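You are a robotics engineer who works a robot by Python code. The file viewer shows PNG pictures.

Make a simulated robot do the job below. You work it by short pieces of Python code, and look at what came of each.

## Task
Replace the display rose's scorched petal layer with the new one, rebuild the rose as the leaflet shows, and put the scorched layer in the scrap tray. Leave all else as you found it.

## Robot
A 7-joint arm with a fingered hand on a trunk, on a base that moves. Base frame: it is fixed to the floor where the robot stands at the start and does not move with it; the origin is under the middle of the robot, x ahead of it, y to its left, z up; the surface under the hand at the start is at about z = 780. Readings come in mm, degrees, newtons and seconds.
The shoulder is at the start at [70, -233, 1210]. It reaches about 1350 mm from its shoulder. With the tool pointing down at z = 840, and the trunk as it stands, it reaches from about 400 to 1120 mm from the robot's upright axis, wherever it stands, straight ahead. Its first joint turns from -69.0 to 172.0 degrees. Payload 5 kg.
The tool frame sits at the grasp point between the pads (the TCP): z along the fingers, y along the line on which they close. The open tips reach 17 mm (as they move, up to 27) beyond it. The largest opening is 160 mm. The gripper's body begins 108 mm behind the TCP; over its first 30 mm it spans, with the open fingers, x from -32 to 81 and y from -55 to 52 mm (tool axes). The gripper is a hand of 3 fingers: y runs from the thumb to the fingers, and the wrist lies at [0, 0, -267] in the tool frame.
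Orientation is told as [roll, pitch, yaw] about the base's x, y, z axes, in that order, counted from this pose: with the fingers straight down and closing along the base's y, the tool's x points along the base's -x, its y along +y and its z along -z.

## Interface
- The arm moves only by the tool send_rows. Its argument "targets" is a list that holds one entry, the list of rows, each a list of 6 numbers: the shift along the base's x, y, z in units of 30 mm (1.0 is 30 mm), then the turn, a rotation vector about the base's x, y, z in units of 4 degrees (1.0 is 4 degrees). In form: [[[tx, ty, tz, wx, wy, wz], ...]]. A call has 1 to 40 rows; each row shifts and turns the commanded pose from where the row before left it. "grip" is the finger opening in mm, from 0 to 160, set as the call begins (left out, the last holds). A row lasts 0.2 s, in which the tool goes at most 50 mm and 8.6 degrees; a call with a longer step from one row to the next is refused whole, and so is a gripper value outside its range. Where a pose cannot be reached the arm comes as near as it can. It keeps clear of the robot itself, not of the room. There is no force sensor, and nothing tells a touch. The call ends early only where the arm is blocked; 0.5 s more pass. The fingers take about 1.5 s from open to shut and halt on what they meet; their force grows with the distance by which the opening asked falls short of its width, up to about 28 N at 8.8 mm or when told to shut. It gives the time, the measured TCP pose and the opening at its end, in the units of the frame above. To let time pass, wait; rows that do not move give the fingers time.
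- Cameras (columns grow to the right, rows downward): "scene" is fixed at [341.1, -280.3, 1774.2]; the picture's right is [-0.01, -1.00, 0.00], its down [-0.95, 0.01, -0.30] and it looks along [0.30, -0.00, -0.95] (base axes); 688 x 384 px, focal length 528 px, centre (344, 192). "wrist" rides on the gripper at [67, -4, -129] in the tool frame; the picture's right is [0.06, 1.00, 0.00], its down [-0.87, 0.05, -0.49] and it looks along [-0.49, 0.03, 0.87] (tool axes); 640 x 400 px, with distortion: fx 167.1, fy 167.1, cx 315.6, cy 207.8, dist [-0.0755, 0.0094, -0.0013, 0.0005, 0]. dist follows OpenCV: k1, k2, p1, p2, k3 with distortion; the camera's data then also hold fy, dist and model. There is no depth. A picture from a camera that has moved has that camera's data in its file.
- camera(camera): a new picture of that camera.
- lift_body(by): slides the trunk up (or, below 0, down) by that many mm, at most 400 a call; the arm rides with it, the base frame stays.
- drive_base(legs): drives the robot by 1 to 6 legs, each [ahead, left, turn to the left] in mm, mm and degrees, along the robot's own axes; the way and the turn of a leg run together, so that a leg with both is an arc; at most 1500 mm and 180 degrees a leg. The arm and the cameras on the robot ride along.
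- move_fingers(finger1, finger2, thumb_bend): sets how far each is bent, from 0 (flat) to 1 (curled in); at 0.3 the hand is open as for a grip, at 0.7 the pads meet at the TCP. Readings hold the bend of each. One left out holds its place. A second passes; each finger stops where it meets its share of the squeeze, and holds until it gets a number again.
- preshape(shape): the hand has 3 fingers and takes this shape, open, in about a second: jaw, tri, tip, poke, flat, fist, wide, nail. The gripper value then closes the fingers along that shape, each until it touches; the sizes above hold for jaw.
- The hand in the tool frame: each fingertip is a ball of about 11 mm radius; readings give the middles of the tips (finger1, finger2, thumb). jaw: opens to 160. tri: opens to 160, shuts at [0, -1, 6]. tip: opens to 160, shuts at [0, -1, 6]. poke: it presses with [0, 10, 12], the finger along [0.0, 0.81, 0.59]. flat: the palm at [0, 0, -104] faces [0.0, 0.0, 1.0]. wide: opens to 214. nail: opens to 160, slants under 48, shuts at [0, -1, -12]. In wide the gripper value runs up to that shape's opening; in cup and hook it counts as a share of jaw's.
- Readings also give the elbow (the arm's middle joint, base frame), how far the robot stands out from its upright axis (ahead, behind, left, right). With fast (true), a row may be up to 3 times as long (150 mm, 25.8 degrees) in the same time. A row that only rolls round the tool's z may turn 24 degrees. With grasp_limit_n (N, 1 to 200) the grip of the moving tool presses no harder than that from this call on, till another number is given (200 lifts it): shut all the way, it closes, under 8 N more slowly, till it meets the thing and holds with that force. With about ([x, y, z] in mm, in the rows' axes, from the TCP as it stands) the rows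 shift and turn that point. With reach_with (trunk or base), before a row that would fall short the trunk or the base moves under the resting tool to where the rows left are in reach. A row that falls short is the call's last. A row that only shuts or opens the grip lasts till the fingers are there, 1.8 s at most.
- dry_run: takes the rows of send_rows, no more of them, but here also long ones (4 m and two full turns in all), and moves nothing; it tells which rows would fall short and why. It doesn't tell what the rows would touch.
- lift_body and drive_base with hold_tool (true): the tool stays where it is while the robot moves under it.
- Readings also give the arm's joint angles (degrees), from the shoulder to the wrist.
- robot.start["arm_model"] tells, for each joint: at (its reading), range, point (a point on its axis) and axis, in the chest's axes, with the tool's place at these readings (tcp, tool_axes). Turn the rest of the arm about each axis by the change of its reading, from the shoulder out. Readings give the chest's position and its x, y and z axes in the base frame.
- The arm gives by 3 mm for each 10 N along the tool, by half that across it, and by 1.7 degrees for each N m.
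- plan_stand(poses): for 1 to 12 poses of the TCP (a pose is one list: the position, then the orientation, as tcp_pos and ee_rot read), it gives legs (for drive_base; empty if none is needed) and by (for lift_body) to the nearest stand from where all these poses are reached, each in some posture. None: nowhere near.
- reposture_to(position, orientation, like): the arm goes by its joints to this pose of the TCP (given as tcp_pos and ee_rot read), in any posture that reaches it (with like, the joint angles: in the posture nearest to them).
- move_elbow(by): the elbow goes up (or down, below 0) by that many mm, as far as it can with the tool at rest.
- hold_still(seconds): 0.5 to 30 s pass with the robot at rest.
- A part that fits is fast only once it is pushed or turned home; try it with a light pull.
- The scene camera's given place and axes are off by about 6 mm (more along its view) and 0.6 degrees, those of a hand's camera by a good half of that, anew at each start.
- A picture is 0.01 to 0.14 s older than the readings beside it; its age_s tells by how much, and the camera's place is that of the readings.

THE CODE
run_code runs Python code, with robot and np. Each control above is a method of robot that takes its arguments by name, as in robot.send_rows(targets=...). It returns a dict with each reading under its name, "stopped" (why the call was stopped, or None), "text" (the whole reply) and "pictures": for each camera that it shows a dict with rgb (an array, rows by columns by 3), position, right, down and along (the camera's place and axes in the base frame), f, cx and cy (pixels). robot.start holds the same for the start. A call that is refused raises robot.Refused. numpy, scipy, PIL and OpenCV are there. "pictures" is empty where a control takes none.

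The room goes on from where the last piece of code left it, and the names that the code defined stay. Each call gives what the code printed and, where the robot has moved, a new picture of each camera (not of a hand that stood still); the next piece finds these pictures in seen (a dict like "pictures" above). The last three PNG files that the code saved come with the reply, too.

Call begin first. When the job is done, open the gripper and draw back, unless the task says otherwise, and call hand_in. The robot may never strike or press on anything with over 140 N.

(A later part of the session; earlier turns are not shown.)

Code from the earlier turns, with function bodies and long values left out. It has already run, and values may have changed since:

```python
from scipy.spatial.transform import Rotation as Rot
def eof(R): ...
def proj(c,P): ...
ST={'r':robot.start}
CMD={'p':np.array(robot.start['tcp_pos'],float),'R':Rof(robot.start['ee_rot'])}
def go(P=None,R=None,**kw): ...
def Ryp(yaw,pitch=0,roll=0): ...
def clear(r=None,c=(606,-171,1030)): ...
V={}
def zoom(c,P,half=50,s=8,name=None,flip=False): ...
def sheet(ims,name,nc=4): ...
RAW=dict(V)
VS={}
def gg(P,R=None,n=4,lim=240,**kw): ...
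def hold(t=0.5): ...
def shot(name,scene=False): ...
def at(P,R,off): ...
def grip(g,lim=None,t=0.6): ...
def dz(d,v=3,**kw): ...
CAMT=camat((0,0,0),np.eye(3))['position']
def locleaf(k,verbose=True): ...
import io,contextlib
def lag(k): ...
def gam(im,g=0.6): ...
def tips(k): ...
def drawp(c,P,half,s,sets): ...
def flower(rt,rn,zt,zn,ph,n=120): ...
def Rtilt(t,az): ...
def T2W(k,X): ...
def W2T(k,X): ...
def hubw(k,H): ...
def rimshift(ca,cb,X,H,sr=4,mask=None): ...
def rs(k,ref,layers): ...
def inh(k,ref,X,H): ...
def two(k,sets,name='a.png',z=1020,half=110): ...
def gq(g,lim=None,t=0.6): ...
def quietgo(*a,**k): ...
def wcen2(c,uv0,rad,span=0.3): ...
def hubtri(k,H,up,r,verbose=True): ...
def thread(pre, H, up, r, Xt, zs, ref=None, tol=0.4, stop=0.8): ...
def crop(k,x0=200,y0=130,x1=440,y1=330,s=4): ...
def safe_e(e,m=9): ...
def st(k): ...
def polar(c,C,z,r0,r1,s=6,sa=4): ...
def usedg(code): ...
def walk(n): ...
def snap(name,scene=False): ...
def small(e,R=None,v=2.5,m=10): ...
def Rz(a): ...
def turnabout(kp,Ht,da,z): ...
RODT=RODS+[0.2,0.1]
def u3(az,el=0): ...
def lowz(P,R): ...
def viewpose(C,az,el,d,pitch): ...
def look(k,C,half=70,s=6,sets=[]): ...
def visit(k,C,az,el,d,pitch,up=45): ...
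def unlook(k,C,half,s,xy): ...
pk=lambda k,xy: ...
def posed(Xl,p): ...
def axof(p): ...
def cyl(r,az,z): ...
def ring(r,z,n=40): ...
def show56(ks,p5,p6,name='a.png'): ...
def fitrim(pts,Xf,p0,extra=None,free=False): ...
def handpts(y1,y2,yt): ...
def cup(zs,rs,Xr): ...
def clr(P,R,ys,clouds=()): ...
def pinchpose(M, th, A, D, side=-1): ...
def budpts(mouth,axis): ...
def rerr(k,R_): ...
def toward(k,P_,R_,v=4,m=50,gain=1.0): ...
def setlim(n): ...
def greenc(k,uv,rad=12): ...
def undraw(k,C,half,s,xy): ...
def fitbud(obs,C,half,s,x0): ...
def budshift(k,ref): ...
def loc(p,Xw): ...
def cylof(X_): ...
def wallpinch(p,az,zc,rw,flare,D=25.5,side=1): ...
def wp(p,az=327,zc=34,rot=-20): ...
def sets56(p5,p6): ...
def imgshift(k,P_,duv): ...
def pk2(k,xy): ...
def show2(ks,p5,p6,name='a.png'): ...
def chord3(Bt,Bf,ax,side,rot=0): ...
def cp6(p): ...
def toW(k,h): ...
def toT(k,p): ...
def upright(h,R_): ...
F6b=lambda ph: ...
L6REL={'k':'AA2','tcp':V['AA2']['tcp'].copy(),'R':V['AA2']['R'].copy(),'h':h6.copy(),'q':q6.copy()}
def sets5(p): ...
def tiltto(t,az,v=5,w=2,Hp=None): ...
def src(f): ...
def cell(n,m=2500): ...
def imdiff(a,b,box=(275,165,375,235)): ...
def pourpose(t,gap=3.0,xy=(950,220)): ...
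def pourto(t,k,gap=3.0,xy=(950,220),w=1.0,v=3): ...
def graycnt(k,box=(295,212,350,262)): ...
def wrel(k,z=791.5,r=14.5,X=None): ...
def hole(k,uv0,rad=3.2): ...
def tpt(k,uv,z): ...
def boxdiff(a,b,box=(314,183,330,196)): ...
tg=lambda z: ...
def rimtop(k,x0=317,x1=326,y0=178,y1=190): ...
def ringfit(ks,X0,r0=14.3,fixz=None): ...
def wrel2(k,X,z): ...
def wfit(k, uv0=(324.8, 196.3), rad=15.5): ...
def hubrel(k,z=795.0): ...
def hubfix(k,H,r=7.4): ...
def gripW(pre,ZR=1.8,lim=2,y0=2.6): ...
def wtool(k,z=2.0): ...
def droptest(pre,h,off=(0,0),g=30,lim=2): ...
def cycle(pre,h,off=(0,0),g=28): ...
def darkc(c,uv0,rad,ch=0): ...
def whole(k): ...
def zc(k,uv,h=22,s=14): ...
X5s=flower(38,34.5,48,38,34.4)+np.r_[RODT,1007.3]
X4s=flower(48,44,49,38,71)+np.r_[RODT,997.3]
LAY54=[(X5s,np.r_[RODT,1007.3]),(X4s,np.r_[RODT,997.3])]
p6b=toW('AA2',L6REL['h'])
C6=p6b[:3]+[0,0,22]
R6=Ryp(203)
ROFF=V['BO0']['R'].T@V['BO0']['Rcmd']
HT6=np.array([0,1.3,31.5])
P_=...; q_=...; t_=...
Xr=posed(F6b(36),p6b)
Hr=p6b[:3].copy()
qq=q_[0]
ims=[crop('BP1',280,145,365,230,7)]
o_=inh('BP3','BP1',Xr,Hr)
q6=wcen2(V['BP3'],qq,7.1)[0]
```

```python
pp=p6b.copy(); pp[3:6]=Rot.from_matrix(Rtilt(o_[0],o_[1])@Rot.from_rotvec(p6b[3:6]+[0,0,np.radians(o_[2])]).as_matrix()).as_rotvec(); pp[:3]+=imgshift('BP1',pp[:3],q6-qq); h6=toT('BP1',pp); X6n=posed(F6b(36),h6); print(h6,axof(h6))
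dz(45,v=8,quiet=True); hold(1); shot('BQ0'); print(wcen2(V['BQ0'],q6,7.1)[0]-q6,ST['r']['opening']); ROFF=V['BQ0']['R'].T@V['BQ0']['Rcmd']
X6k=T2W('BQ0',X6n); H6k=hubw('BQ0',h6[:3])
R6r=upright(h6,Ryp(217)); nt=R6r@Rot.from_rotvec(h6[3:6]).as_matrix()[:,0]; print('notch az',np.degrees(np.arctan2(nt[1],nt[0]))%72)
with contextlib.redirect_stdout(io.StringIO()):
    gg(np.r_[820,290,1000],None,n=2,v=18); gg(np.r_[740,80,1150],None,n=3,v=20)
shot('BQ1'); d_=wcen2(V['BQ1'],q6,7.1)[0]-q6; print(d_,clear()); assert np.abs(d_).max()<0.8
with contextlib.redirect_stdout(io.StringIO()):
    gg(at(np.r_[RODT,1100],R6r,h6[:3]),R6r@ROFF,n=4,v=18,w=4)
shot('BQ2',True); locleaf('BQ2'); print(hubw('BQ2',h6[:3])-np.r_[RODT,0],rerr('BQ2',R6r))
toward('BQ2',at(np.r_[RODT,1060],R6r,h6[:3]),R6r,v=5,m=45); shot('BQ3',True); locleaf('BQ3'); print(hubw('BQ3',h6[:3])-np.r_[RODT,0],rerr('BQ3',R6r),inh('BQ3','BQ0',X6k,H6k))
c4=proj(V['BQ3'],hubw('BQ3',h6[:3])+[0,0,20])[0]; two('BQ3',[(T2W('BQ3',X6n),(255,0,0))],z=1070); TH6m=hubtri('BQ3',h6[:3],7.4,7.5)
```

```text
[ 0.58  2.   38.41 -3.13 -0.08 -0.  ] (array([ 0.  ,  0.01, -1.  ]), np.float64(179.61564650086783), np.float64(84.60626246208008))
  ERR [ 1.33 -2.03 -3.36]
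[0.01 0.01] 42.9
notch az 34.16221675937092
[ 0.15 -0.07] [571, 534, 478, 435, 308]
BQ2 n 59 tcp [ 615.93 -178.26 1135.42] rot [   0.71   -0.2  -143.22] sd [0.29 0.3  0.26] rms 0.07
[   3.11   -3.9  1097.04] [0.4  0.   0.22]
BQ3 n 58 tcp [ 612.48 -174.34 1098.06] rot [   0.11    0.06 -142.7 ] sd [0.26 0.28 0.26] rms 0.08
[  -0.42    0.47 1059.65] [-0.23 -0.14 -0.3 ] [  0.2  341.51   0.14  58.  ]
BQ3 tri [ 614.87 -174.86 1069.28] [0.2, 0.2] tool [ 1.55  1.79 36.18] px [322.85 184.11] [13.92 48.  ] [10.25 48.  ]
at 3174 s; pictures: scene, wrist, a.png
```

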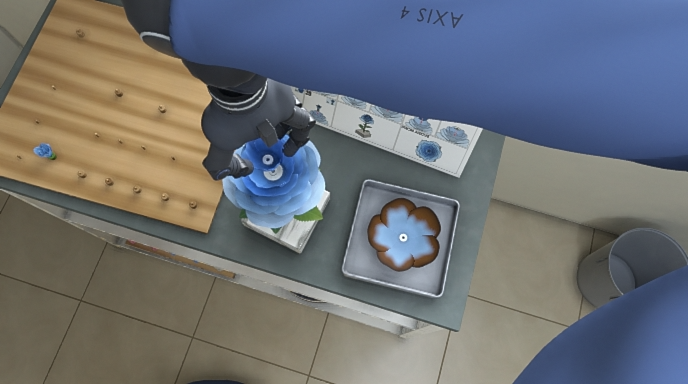

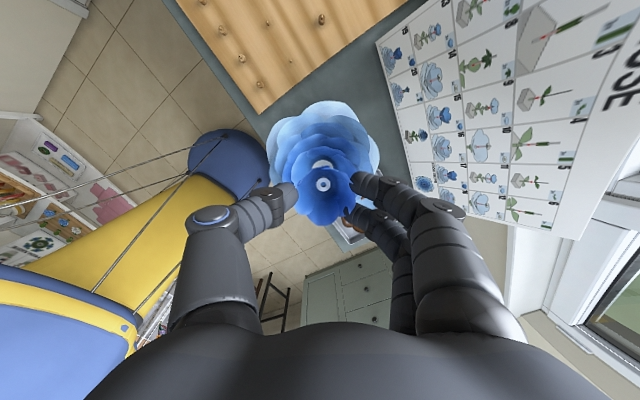

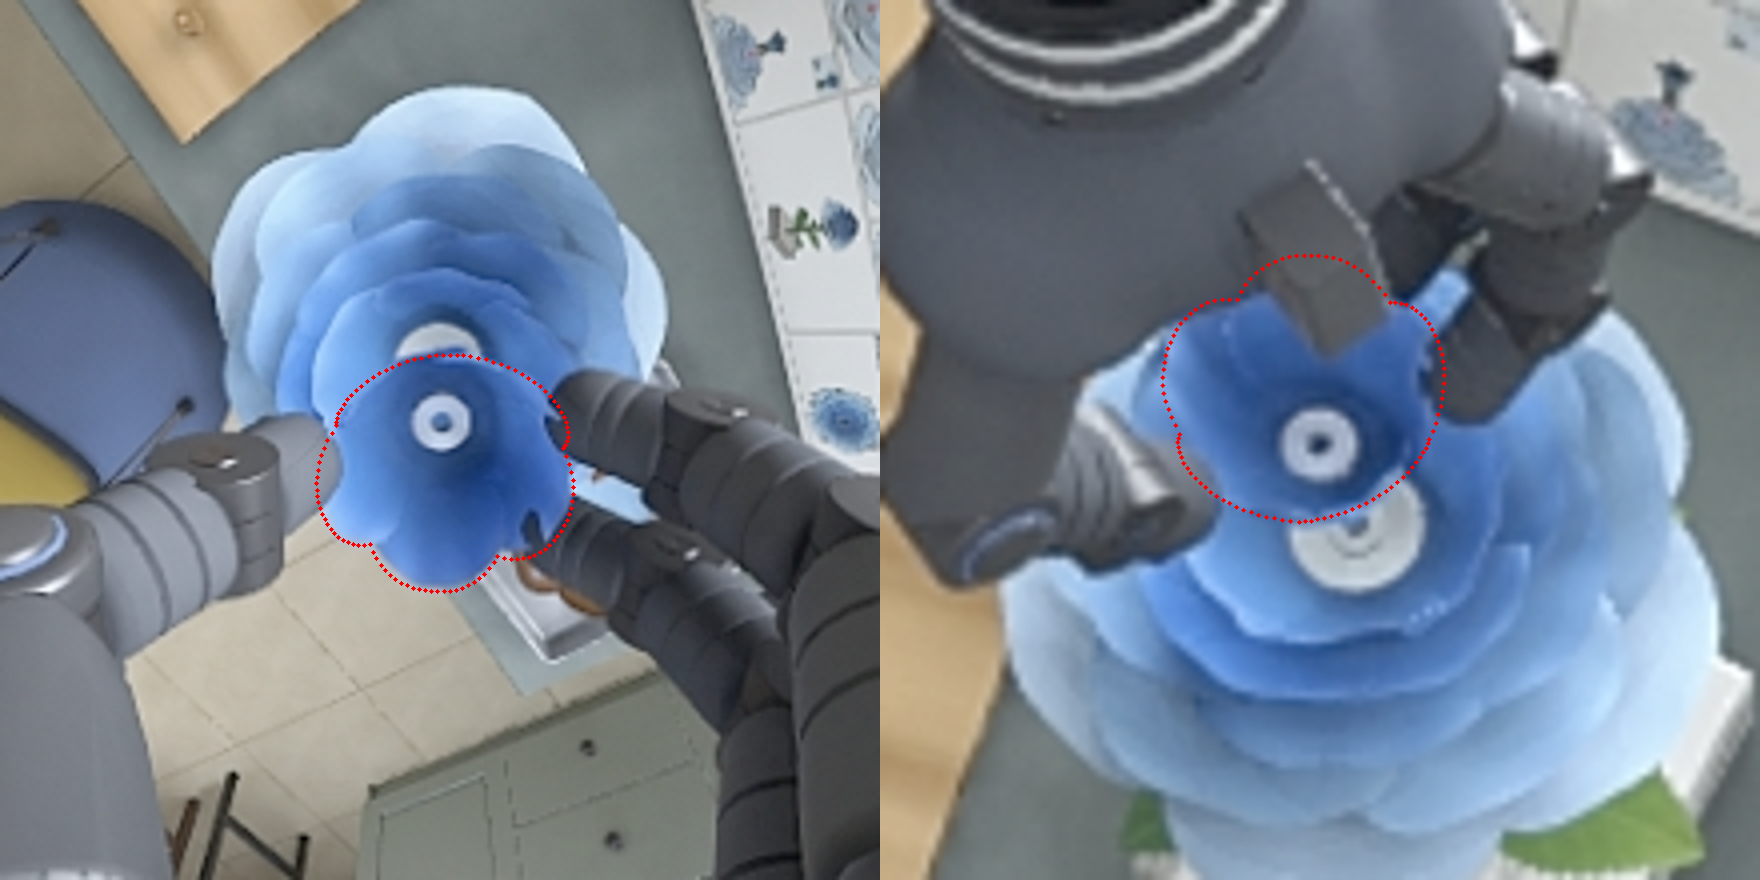

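```python
e_=np.r_[RODT,1044]-hubw('BQ3',TH6m); small(e_,v=3,m=20)
kk,TH6=thread('L6a',TH6m,7.4,7.5,X6n,[1037.5,1035,1033,1031,1029.3,1027.8],stop=1.0)
U_=proj(V[kk],X5s); m5=(U_[:,1]<170)
for k_ in ('L6as','L6a2','L6a3',kk): print(k_,rimshift(V['L6as'],V[k_],X5s,np.r_[RODT,1007.3],mask=m5),V[k_]['tcp'])
two(kk,[(T2W(kk,X6n),(255,0,0)),(X5s,(255,255,0))],z=1050,half=70) if False else None
sheet([drawp(V[kk],np.array([322,188]),60,7,[(X5s,(255,255,0))]),drawp(VS[kk],np.r_[RODT,1045],42,10,[])],'a.png',2); print(tips(kk))
```

```text
L6as hub [  -0.24    0.2  1036.94] tool [ 1.38  1.86 36.56] it 2
L6a0 hub [   0.06   -0.17 1034.94] moved in hand [ 0.2  -0.19 -0.46] tilt 0.0 az 249 rot 0.1 n 98 42.9
L6a1 hub [  -0.56   -0.56 1033.39] moved in hand [ 0.19 -0.19 -0.42] tilt 0.0 az 264 rot 0.1 n 96 42.9
L6a2 hub [  -0.2     0.11 1032.21] moved in hand [-0.68 -0.42 -0.42] tilt 0.7 az 268 rot -5.3 n 71 37.6
L6a3 hub [  -0.41    0.03 1029.17] moved in hand [-0.32 -0.14 -0.45] tilt 1.0 az 236 rot -1.6 n 51 35.8
L6a4 hub [  -0.31   -0.38 1028.42] moved in hand [-0.41 -0.17 -0.87] tilt 1.5 az 244 rot 1.3 n 52 35.7
L6as [ 0.  0.  0. 34.] [ 612.12 -175.23 1073.49]
L6a2 [  0.37 263.16   0.09  33.  ] [ 612.96 -175.27 1068.35]
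L6a3 [  3.05 229.87  -1.59  31.  ] [ 612.3  -175.32 1065.28]
L6a4 [  2.57 245.76   2.34  27.  ] [ 612.5  -175.72 1064.12]
[(29.9, 335, 1058.4), (30.3, 277, 1058.3), (30.8, 129, 1058.2)]
at 3185 s; pictures: scene, wrist, a.png
```

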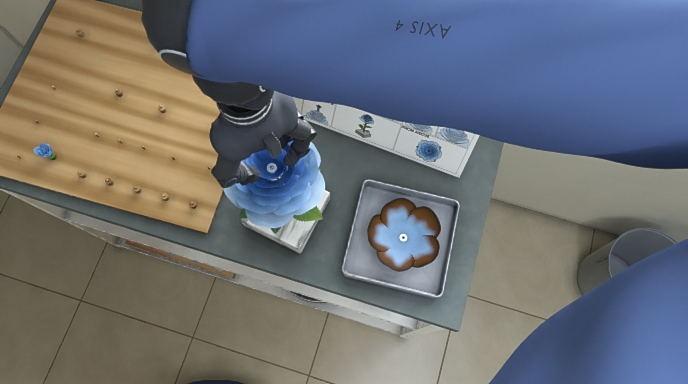

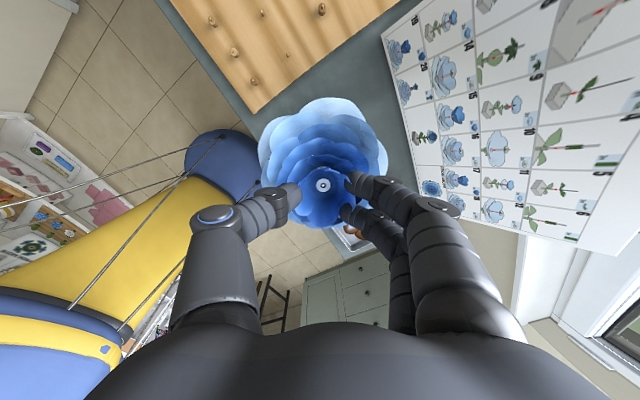

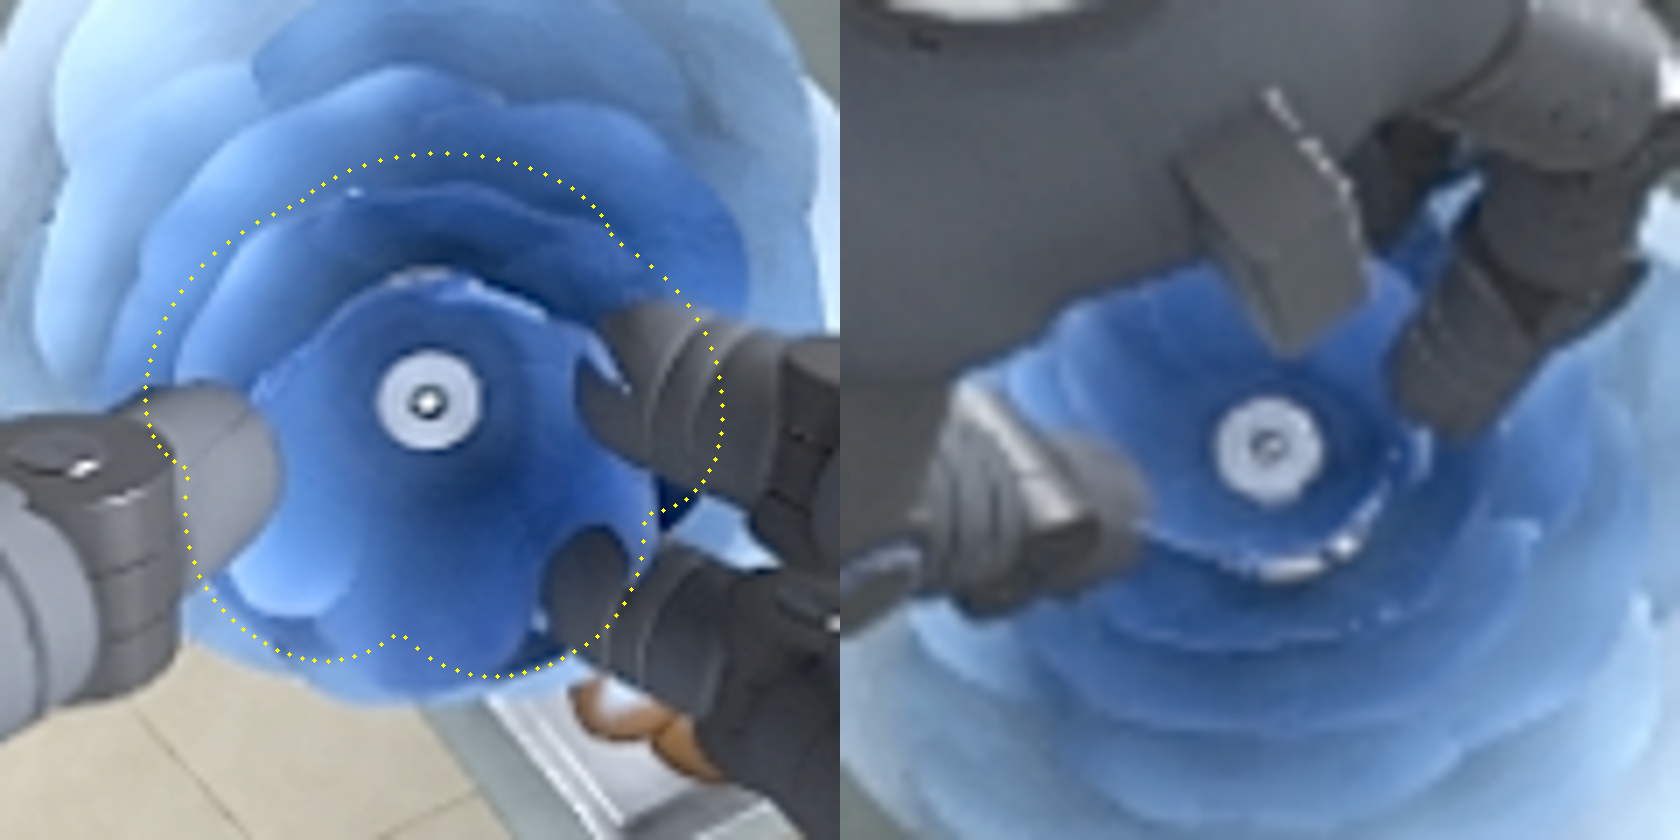

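```python
for k_ in ('L6a0','L6a1','L6a2','L6a3','L6a4'): print(k_,V[k_]['r']['fingertips'],V[k_]['r']['opening'],(V[k_]['cmd']-RAW[k_]['tcp']).round(1))
sheet([gam(crop(k_,275,140,370,230,7),0.8) for k_ in ('L6a1','L6a2','L6a3','L6a4')],'a.png',2)
sheet([zoom(VS[k_],np.r_[RODT,1048],32,10) for k_ in ('L6a1','L6a2','L6a3','L6a4')],'b.png',2)
```

```text
L6a0 [[15.4, 32.5, 5.7], [-15.3, 31.8, 5.7], [0.1, -32.7, 4.8]] 42.9 [-2.   4.1  2.7]
L6a1 [[15.4, 32.5, 5.7], [-15.3, 31.8, 5.7], [0.1, -32.7, 4.8]] 42.9 [-2.8  5.2  3.7]
L6a2 [[15.8, 28.9, 5.5], [-14.9, 29.1, 6.5], [-0.4, -30.0, 4.1]] 37.6 [-4.4  4.6  1.8]
L6a3 [[14.7, 27.8, 5.7], [-14.3, 27.4, 5.8], [0.0, -29.5, 5.9]] 35.8 [-2.5  3.3  3.3]
L6a4 [[14.7, 27.8, 5.7], [-14.3, 27.4, 5.8], [0.0, -29.5, 5.9]] 35.7 [-3.6  4.7  3.4]
at 3185 s; pictures: a.png, b.png
```

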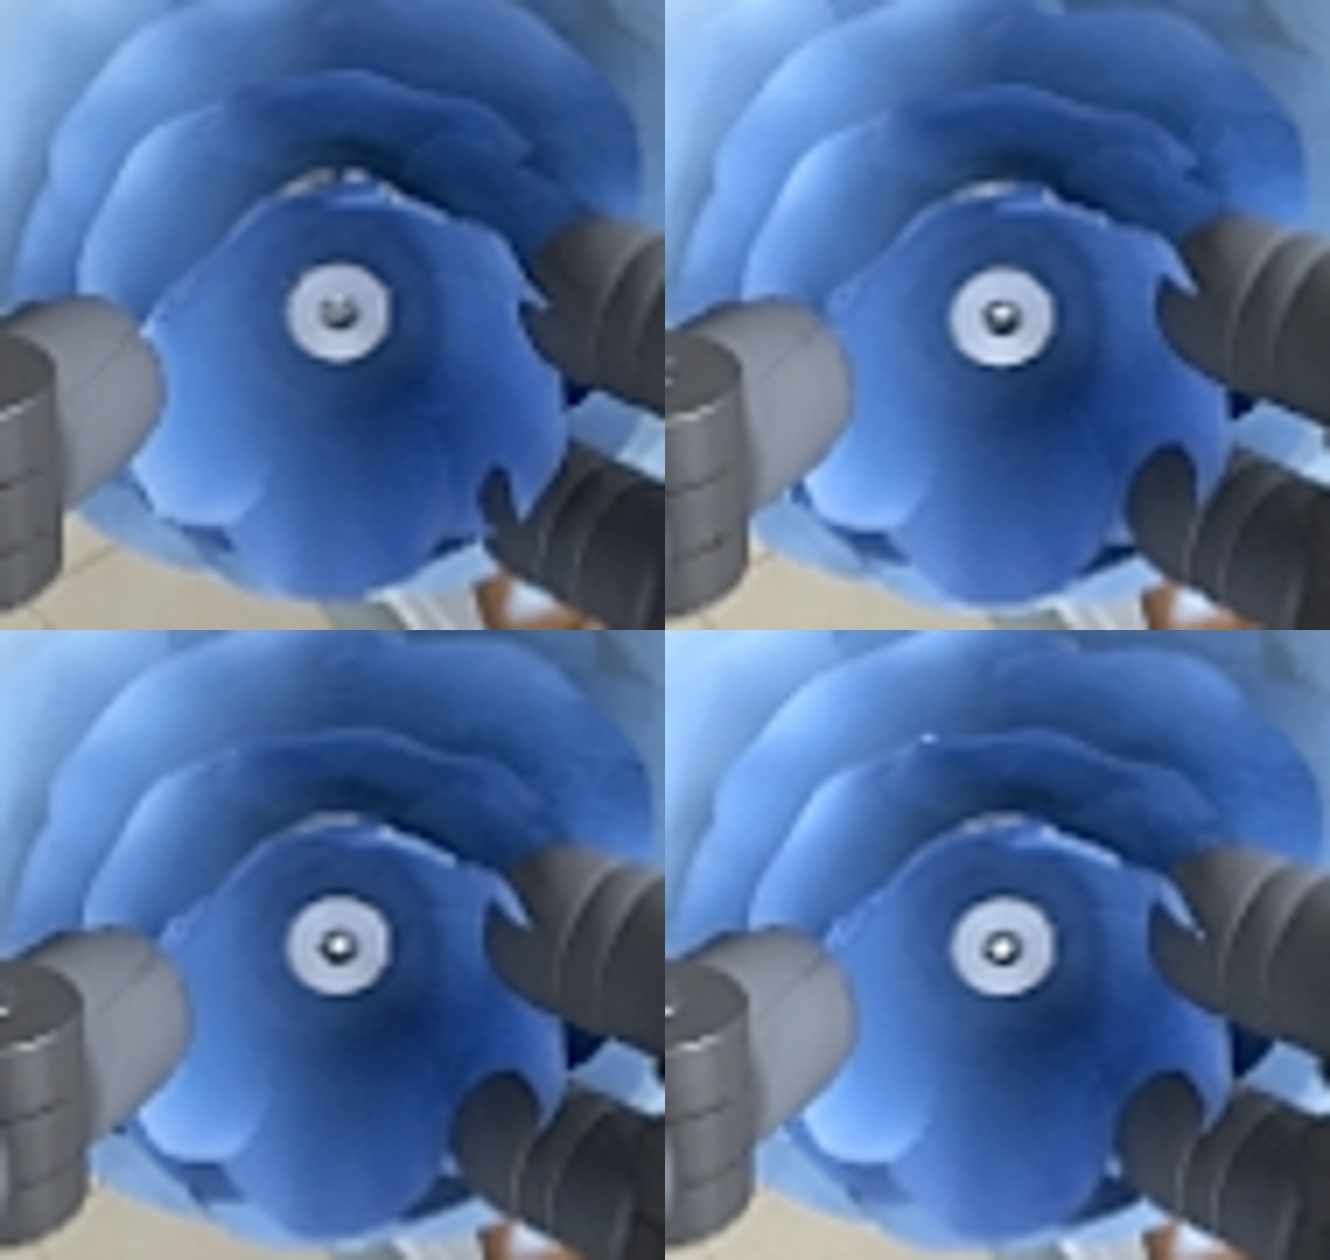

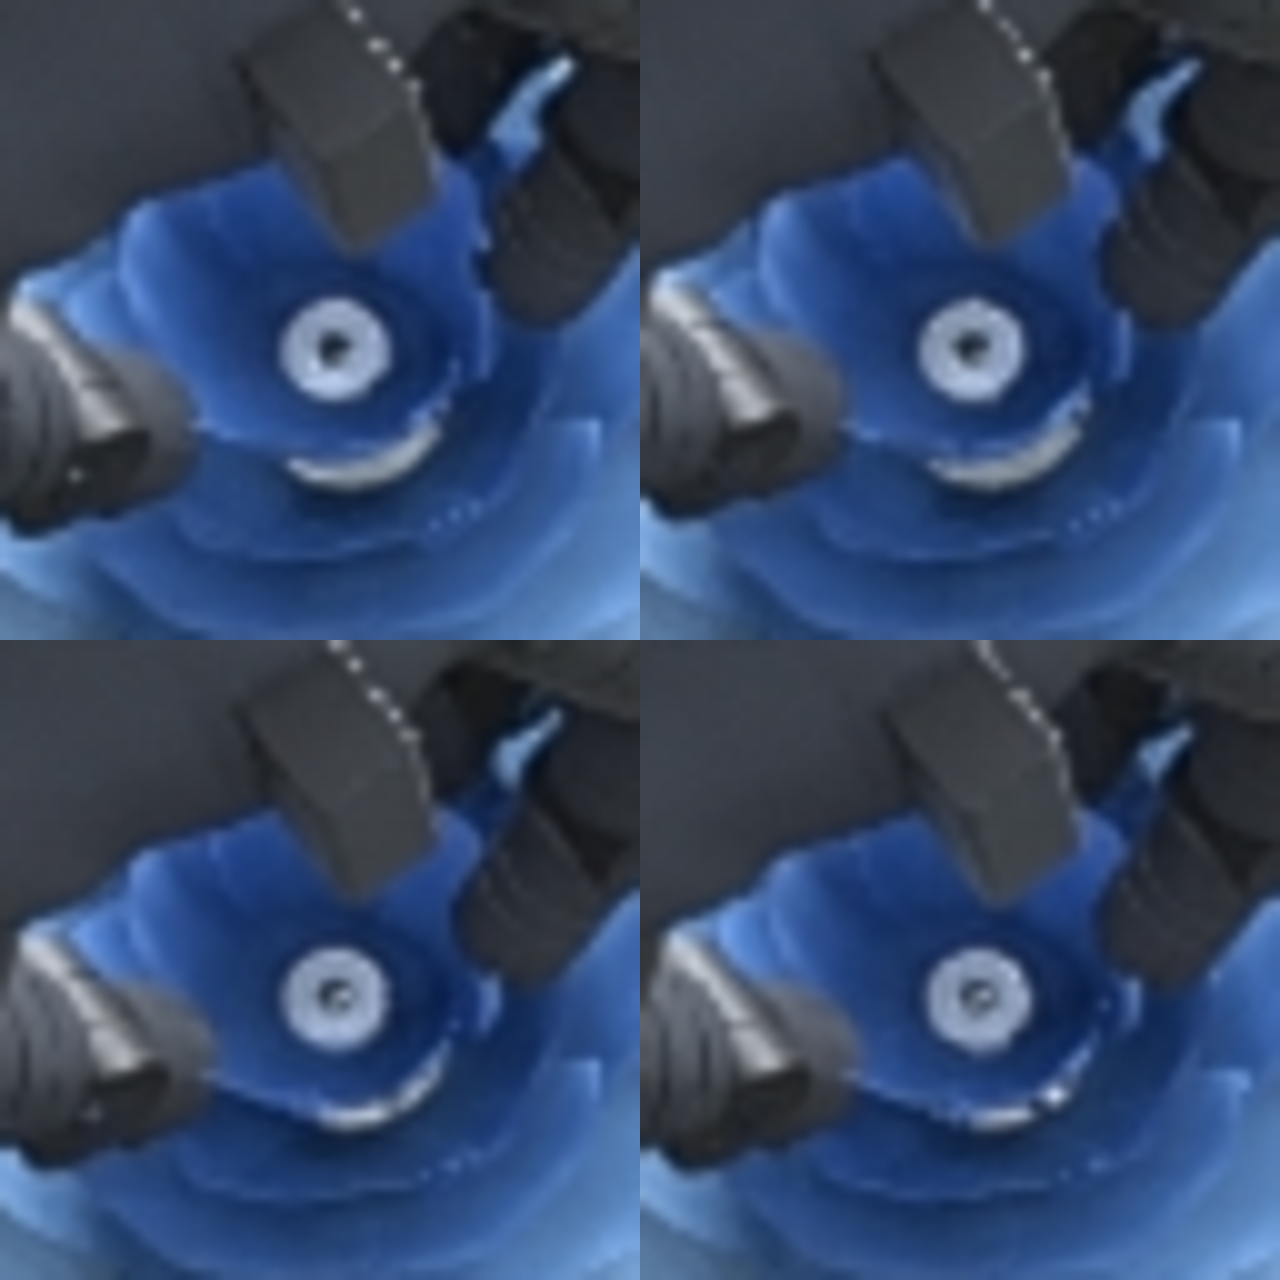

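```python
gq(58,200,1.0); shot('BR0',True); lag('BR0'); print(ST['r']['opening']); hubtri('BR0',W2T('BR0',np.r_[RODT,1017.3])[0],7.4,7.5)
sheet([gam(crop('BR0',275,135,370,230,8),0.8),zoom(VS['BR0'],np.r_[RODT,1048],38,10)],'a.png',2)
```

```text
57.9
BR0 tri [ 614.85 -176.52 1027.1 ] [0.3, 0.3] tool [ 1.34  2.05 44.21] px [322.95 181.52] [13.42 48.  ] [ 9.6 48. ]
at 3188 s; pictures: scene, wrist, a.png
```

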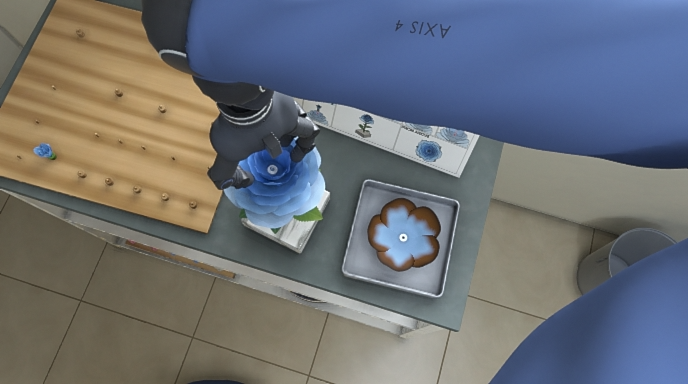

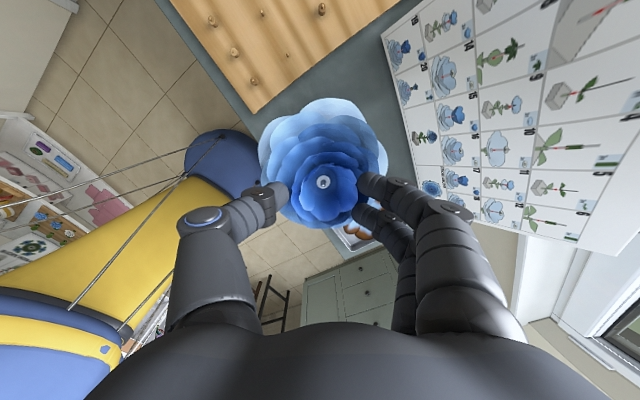

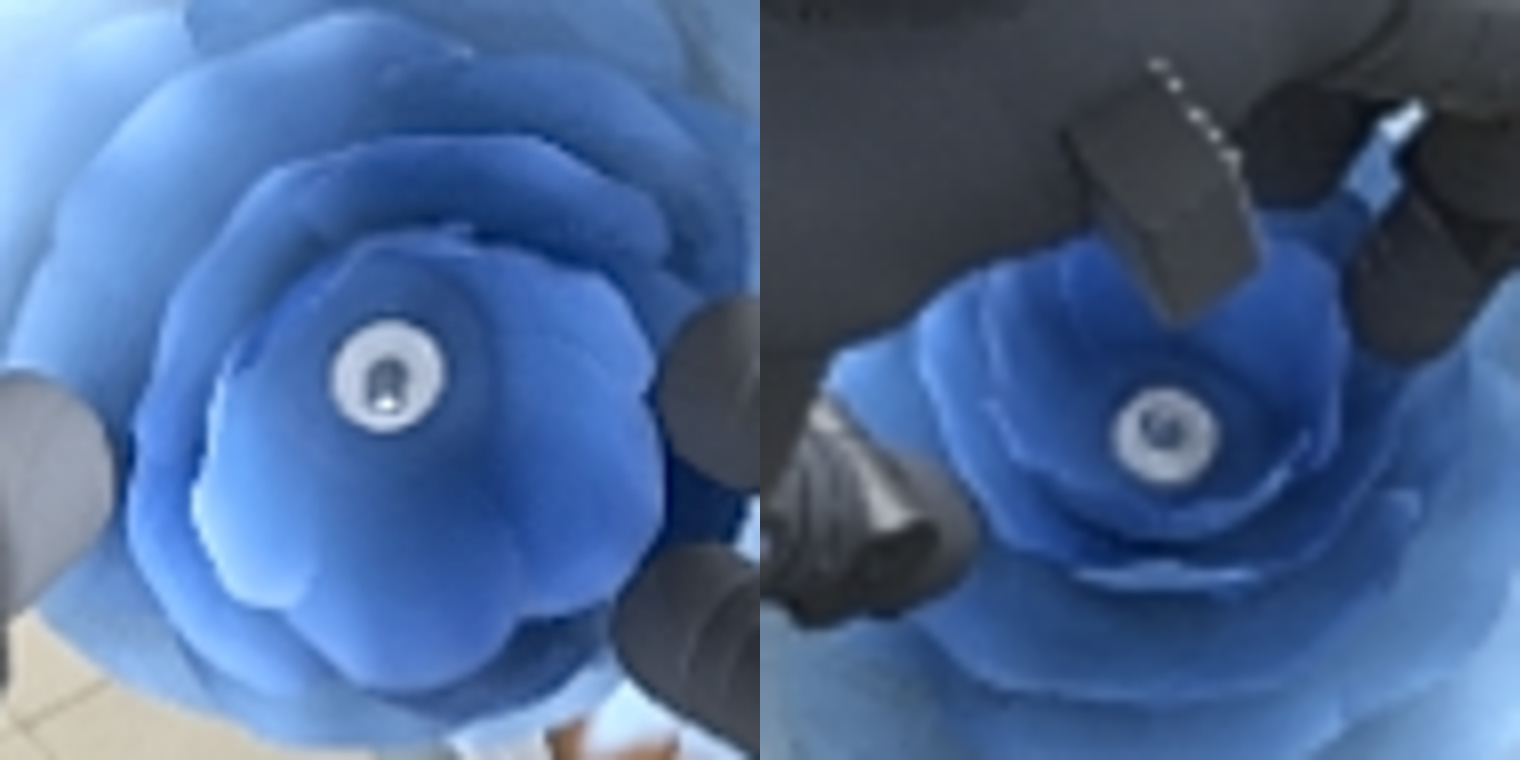

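```python
small([0,0,9],v=2); dz(22,v=8,quiet=True); gq(130,200); shot('BR1',True); lag('BR1'); hubtri('BR1',W2T('BR1',np.r_[RODT,1018])[0],7.4,7.5)
def topv(k,zc=1225,yaw=200):
    R_=Ryp(yaw); P_=np.r_[RODT,zc]-R_@CAMT; kp=list(V.keys())[-1]; shot(k+'p'); quietgo(CMD['p']+P_-V[k+'p']['tcp'],R_@V[k+'p']['R'].T@CMD['R'],v=15); shot(k,True); lag(k); print(V[k]['position'])
topv('BR2',1228)
sheet([polar(V['BR2'],RODT,1056,15,50,s=7),polar(V['BR2'],RODT,1047,20,60),polar(V['BN1'],RODT,1047,20,60)],'a.png',1)
drawp(V['BR2'],np.r_[RODT,1020],75,7,[]).save('b.png')
```

```text
ERR [ 3.82 -3.65 -2.23]
BR1 tri [ 614.47 -175.89 1025.74] [0.3, 0.3] tool [ 1.57  1.74 76.65] px [321.79 171.94] [11.73 48.  ] [ 9.94 48.  ]
[ 613.62 -175.9  1226.16]
at 3195 s; pictures: scene, wrist, a.png, b.png
```

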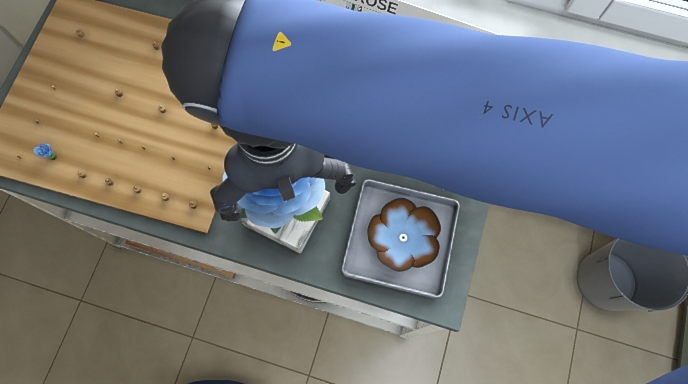

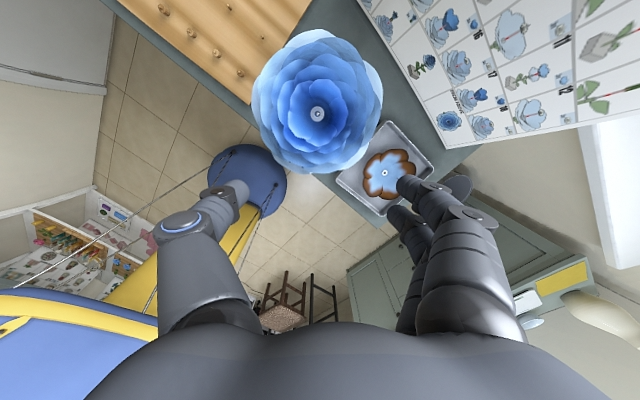

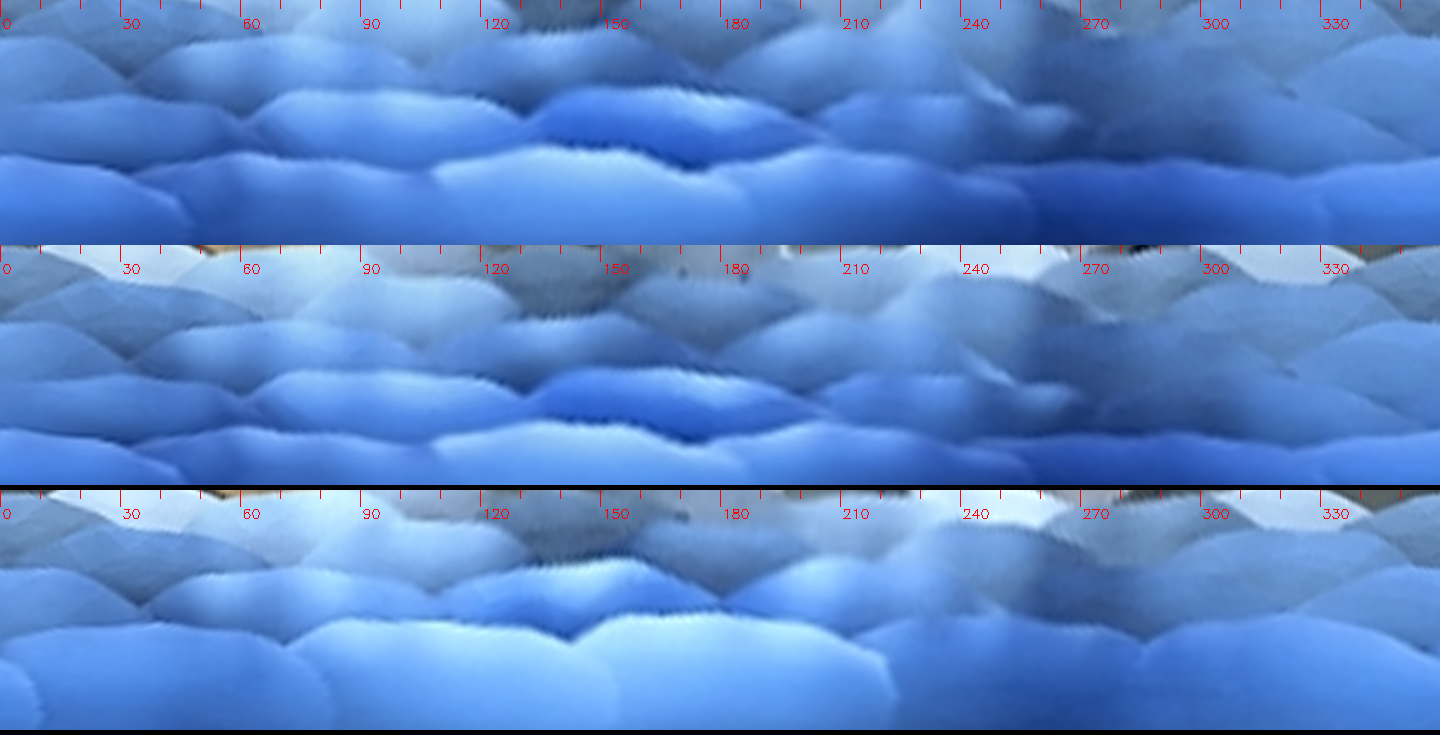

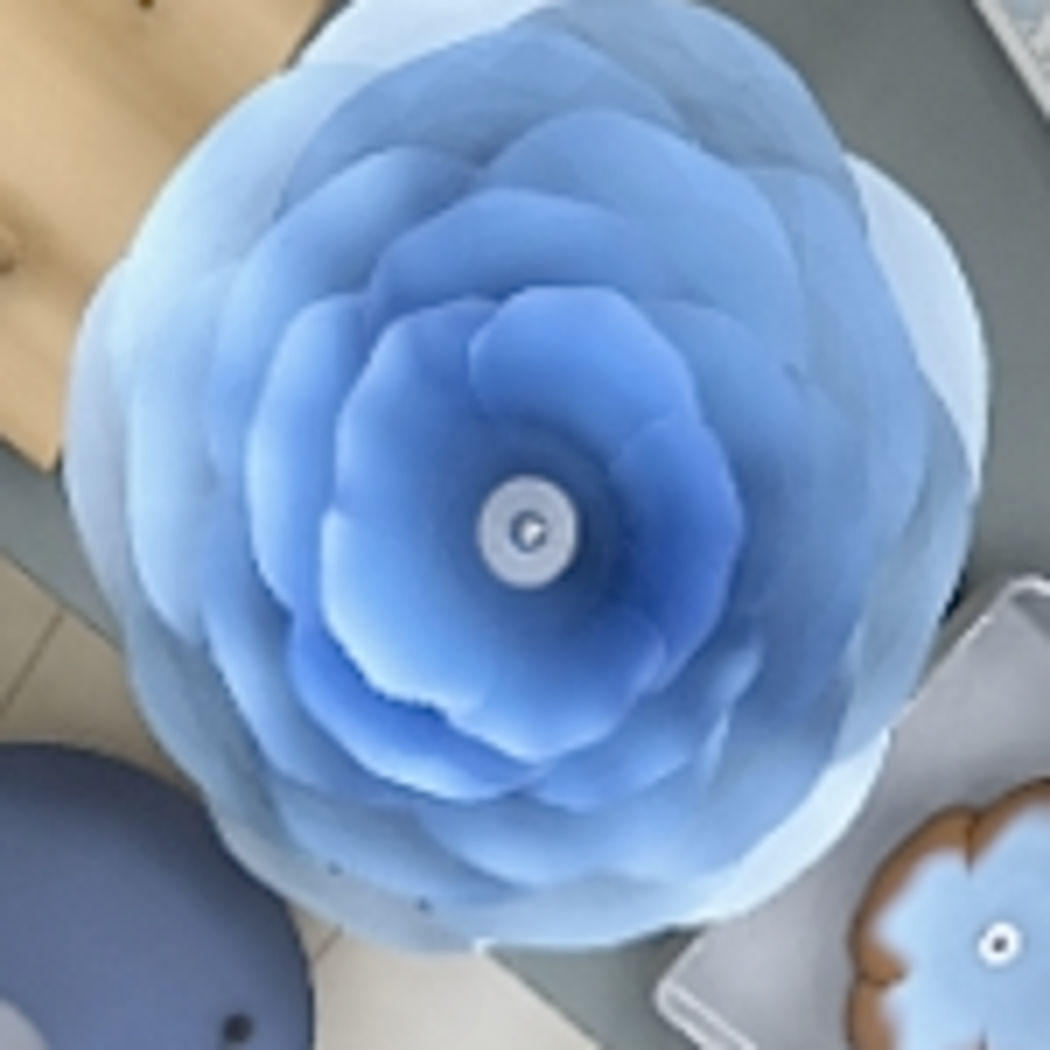

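```python
for k_ in ('top0','top1'): print(k_,V[k_]['position'],V[k_]['tcp'],eof(V[k_]['R']))
Co=np.array([610.75,-173.33])
sheet([polar(V['top0'],Co,1056,15,50,s=7),polar(V['BR2'],RODT,1056,15,50,s=7),polar(V['top0'],Co,1025,35,85,s=6),polar(V['BR2'],RODT,1025,35,85,s=6)],'a.png',1)
sheet([drawp(V['top0'],np.r_[Co,1030],85,5,[(np.array([np.r_[Co,1060]]),(255,0,0))]),drawp(V['BR2'],np.r_[RODT,1030],85,5,[])],'b.png',2)
```

```text
top0 [ 617.38 -173.01 1223.5 ] [ 681.66 -164.22 1092.08] [ 0.19  0.1  -0.07]
top1 [ 611.84 -172.6  1224.2 ] [ 549.53 -191.09 1092.84] [  -0.36   -0.02 -170.2 ]
at 3195 s; pictures: a.png, b.png
```

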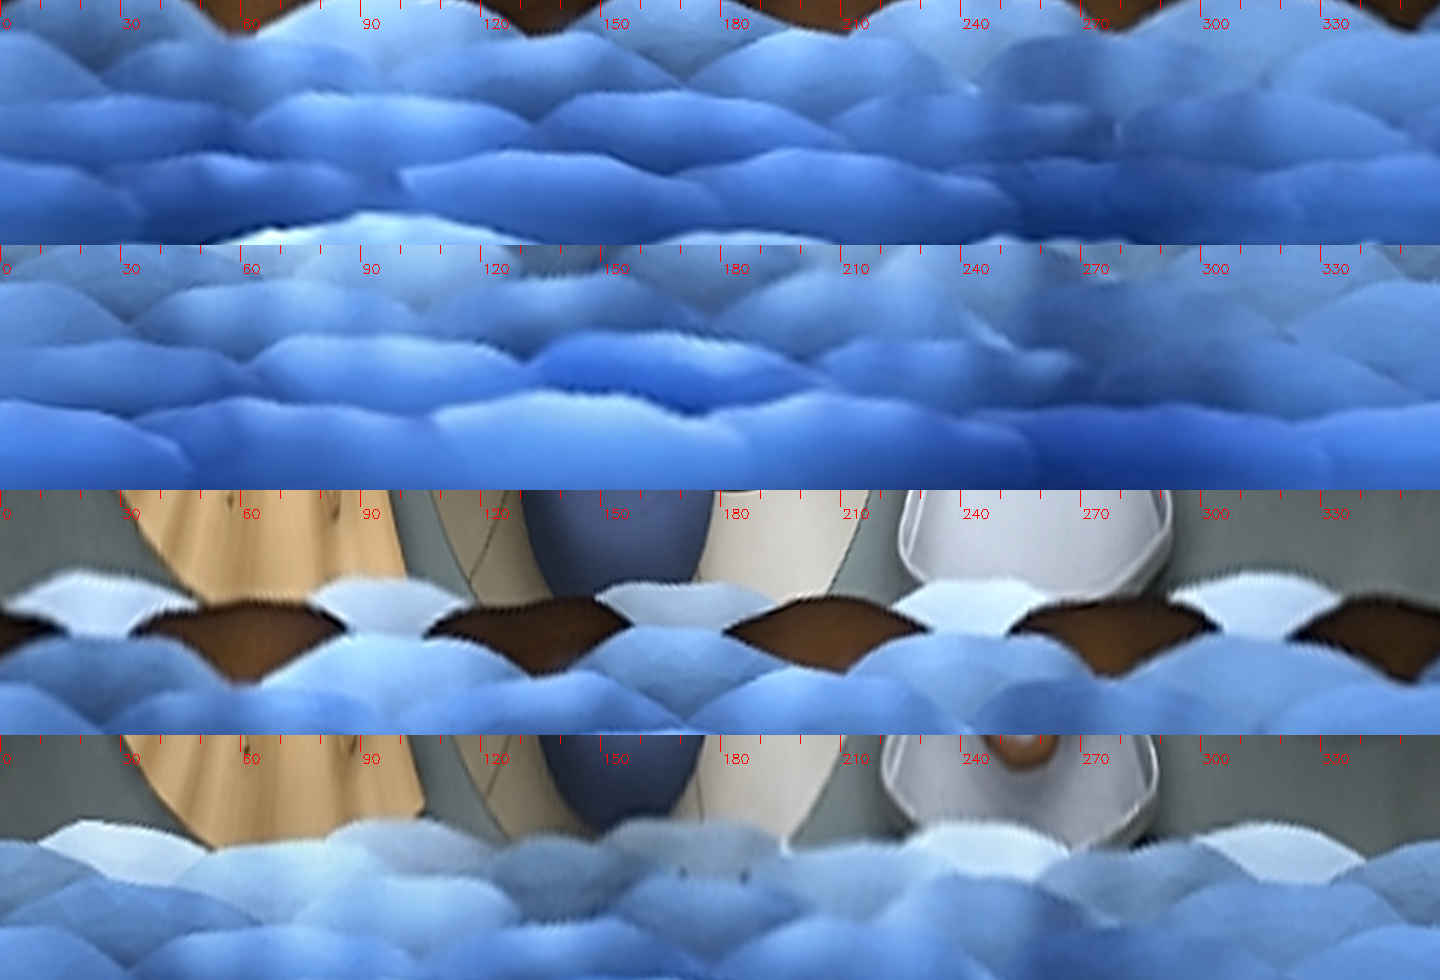

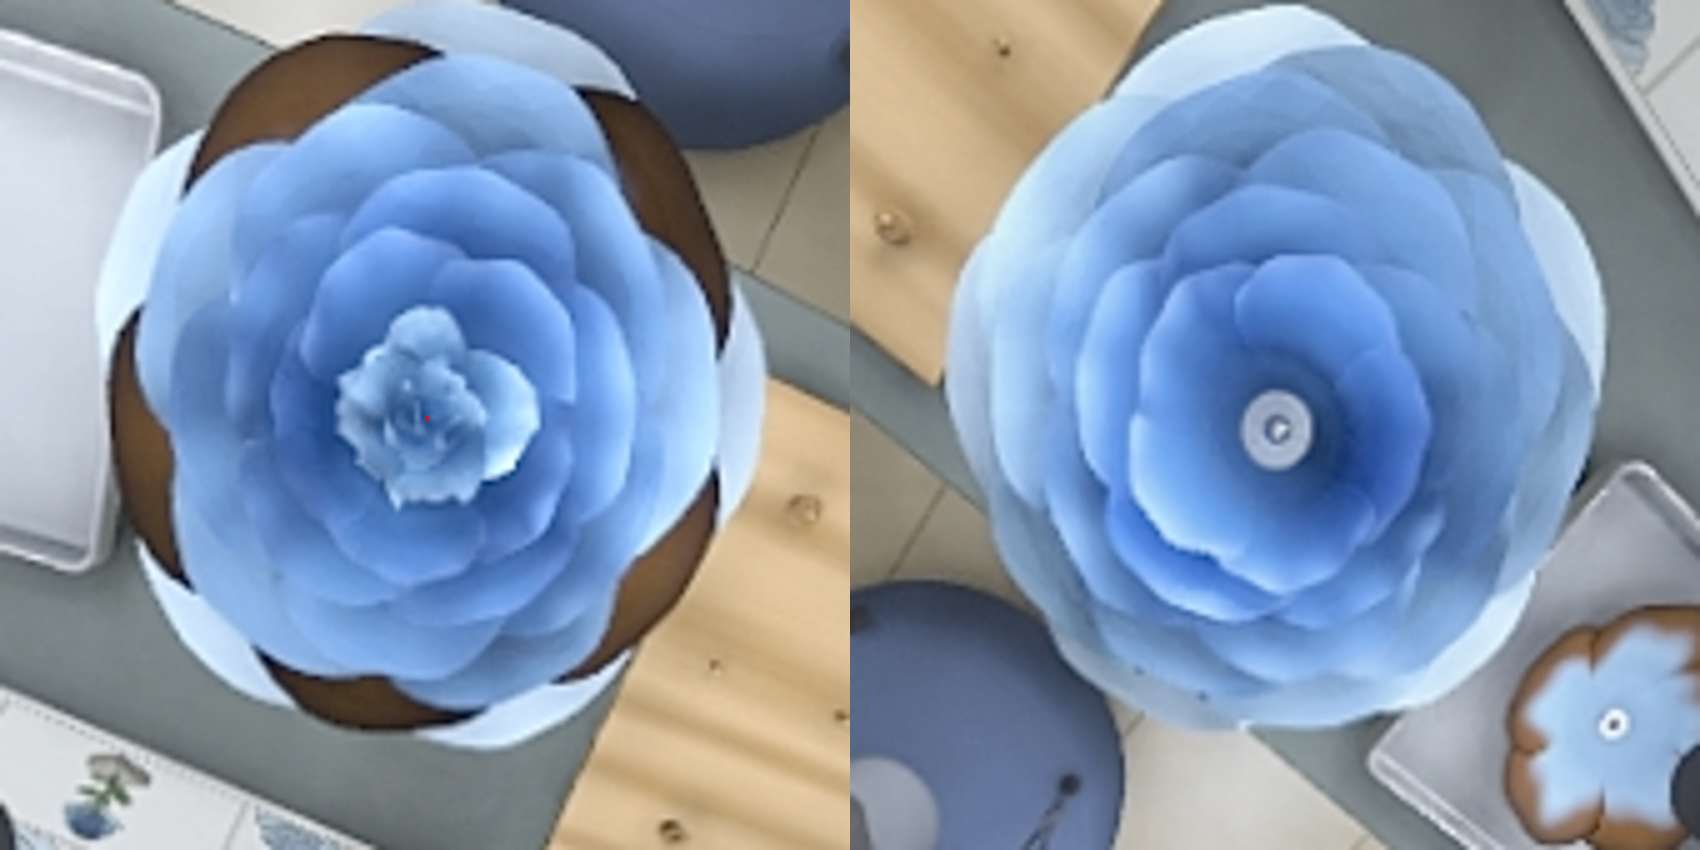

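```python
def phases(k,ref='BR2'):
    return [rimshift(V[ref],V[k],X,H,mask=m_) for X,H,m_ in PH]
def vis(k,X,cover):
    # rim points not hidden by the layers further in (top view)
    return np.ones(len(X),bool)
X6s=flower(27,25,43,36,70)+np.r_[RODT,1017.8]; X5s=flower(36.5,33,48,38,25)+np.r_[RODT,1007.7]; X4s=flower(47,43,49,38,69)+np.r_[RODT,997.3]
drawp(V['BR2'],np.r_[RODT,1030],65,7,[(X6s,(255,255,0)),(X5s,(255,0,0)),(X4s,(255,0,255))]).save('b.png')
def rosepose(k,yaw,zt,y0):
    R_=Ryp(yaw); return at(np.r_[RODT,zt],R_,[0,y0,0]),R_
def roseservo(k,P_,R_,tol=0.5,n=5):
    for i in range(n):
        shot(k,True); lag(k); e_=P_-V[k]['tcp']
        if np.abs(e_).max()<tol or i==n-1: break
        small(e_*0.8,v=2,m=8)
    print(k,'err',e_,'it',i,rerr(k,R_))
gq(72,200); P5t,R5t=rosepose('',194,1057.3,1.0)
quietgo(CMD['p']+P5t+[0,0,32]-V['BR2']['tcp'],R5t@V['BR2']['R'].T@CMD['R'],v=10); shot('BS0',True); lag('BS0'); print(V['BS0']['tcp']-P5t)
toward('BS0',P5t+[0,0,12],R5t,v=4,m=30); shot('BS1',True); lag('BS1'); toward('BS1',P5t+[0,0,3],R5t,v=2,m=14); roseservo('BS2',P5t,R5t)
LAY=[(X6s,np.r_[RODT,1017.8]),(X5s,np.r_[RODT,1007.7]),(X4s,np.r_[RODT,997.3])]
print(rs('BS2','BS1',LAY),tips('BS2'))
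sheet([drawp(V['BS2'],np.array([322,182]),65,7,[]),drawp(VS['BS2'],np.r_[RODT,1045],50,9,[])],'a.png',2)
```

```text
[ 0.81  0.46 33.56]
BS2 err [-0.32  0.   -0.14] it 2 [ 0.11 -0.09 -0.13]
[tilt 0.5 az 66 rot 0.0 n 117] [tilt 0.4 az 60 rot -0.0 n 99] [tilt 0.5 az 56 rot 0.6 n 86] [(48.4, 305, 1051.9), (47.3, 267, 1051.5), (49.2, 103, 1051.7)]
at 3207 s; pictures: scene, wrist, b.png, a.png
```

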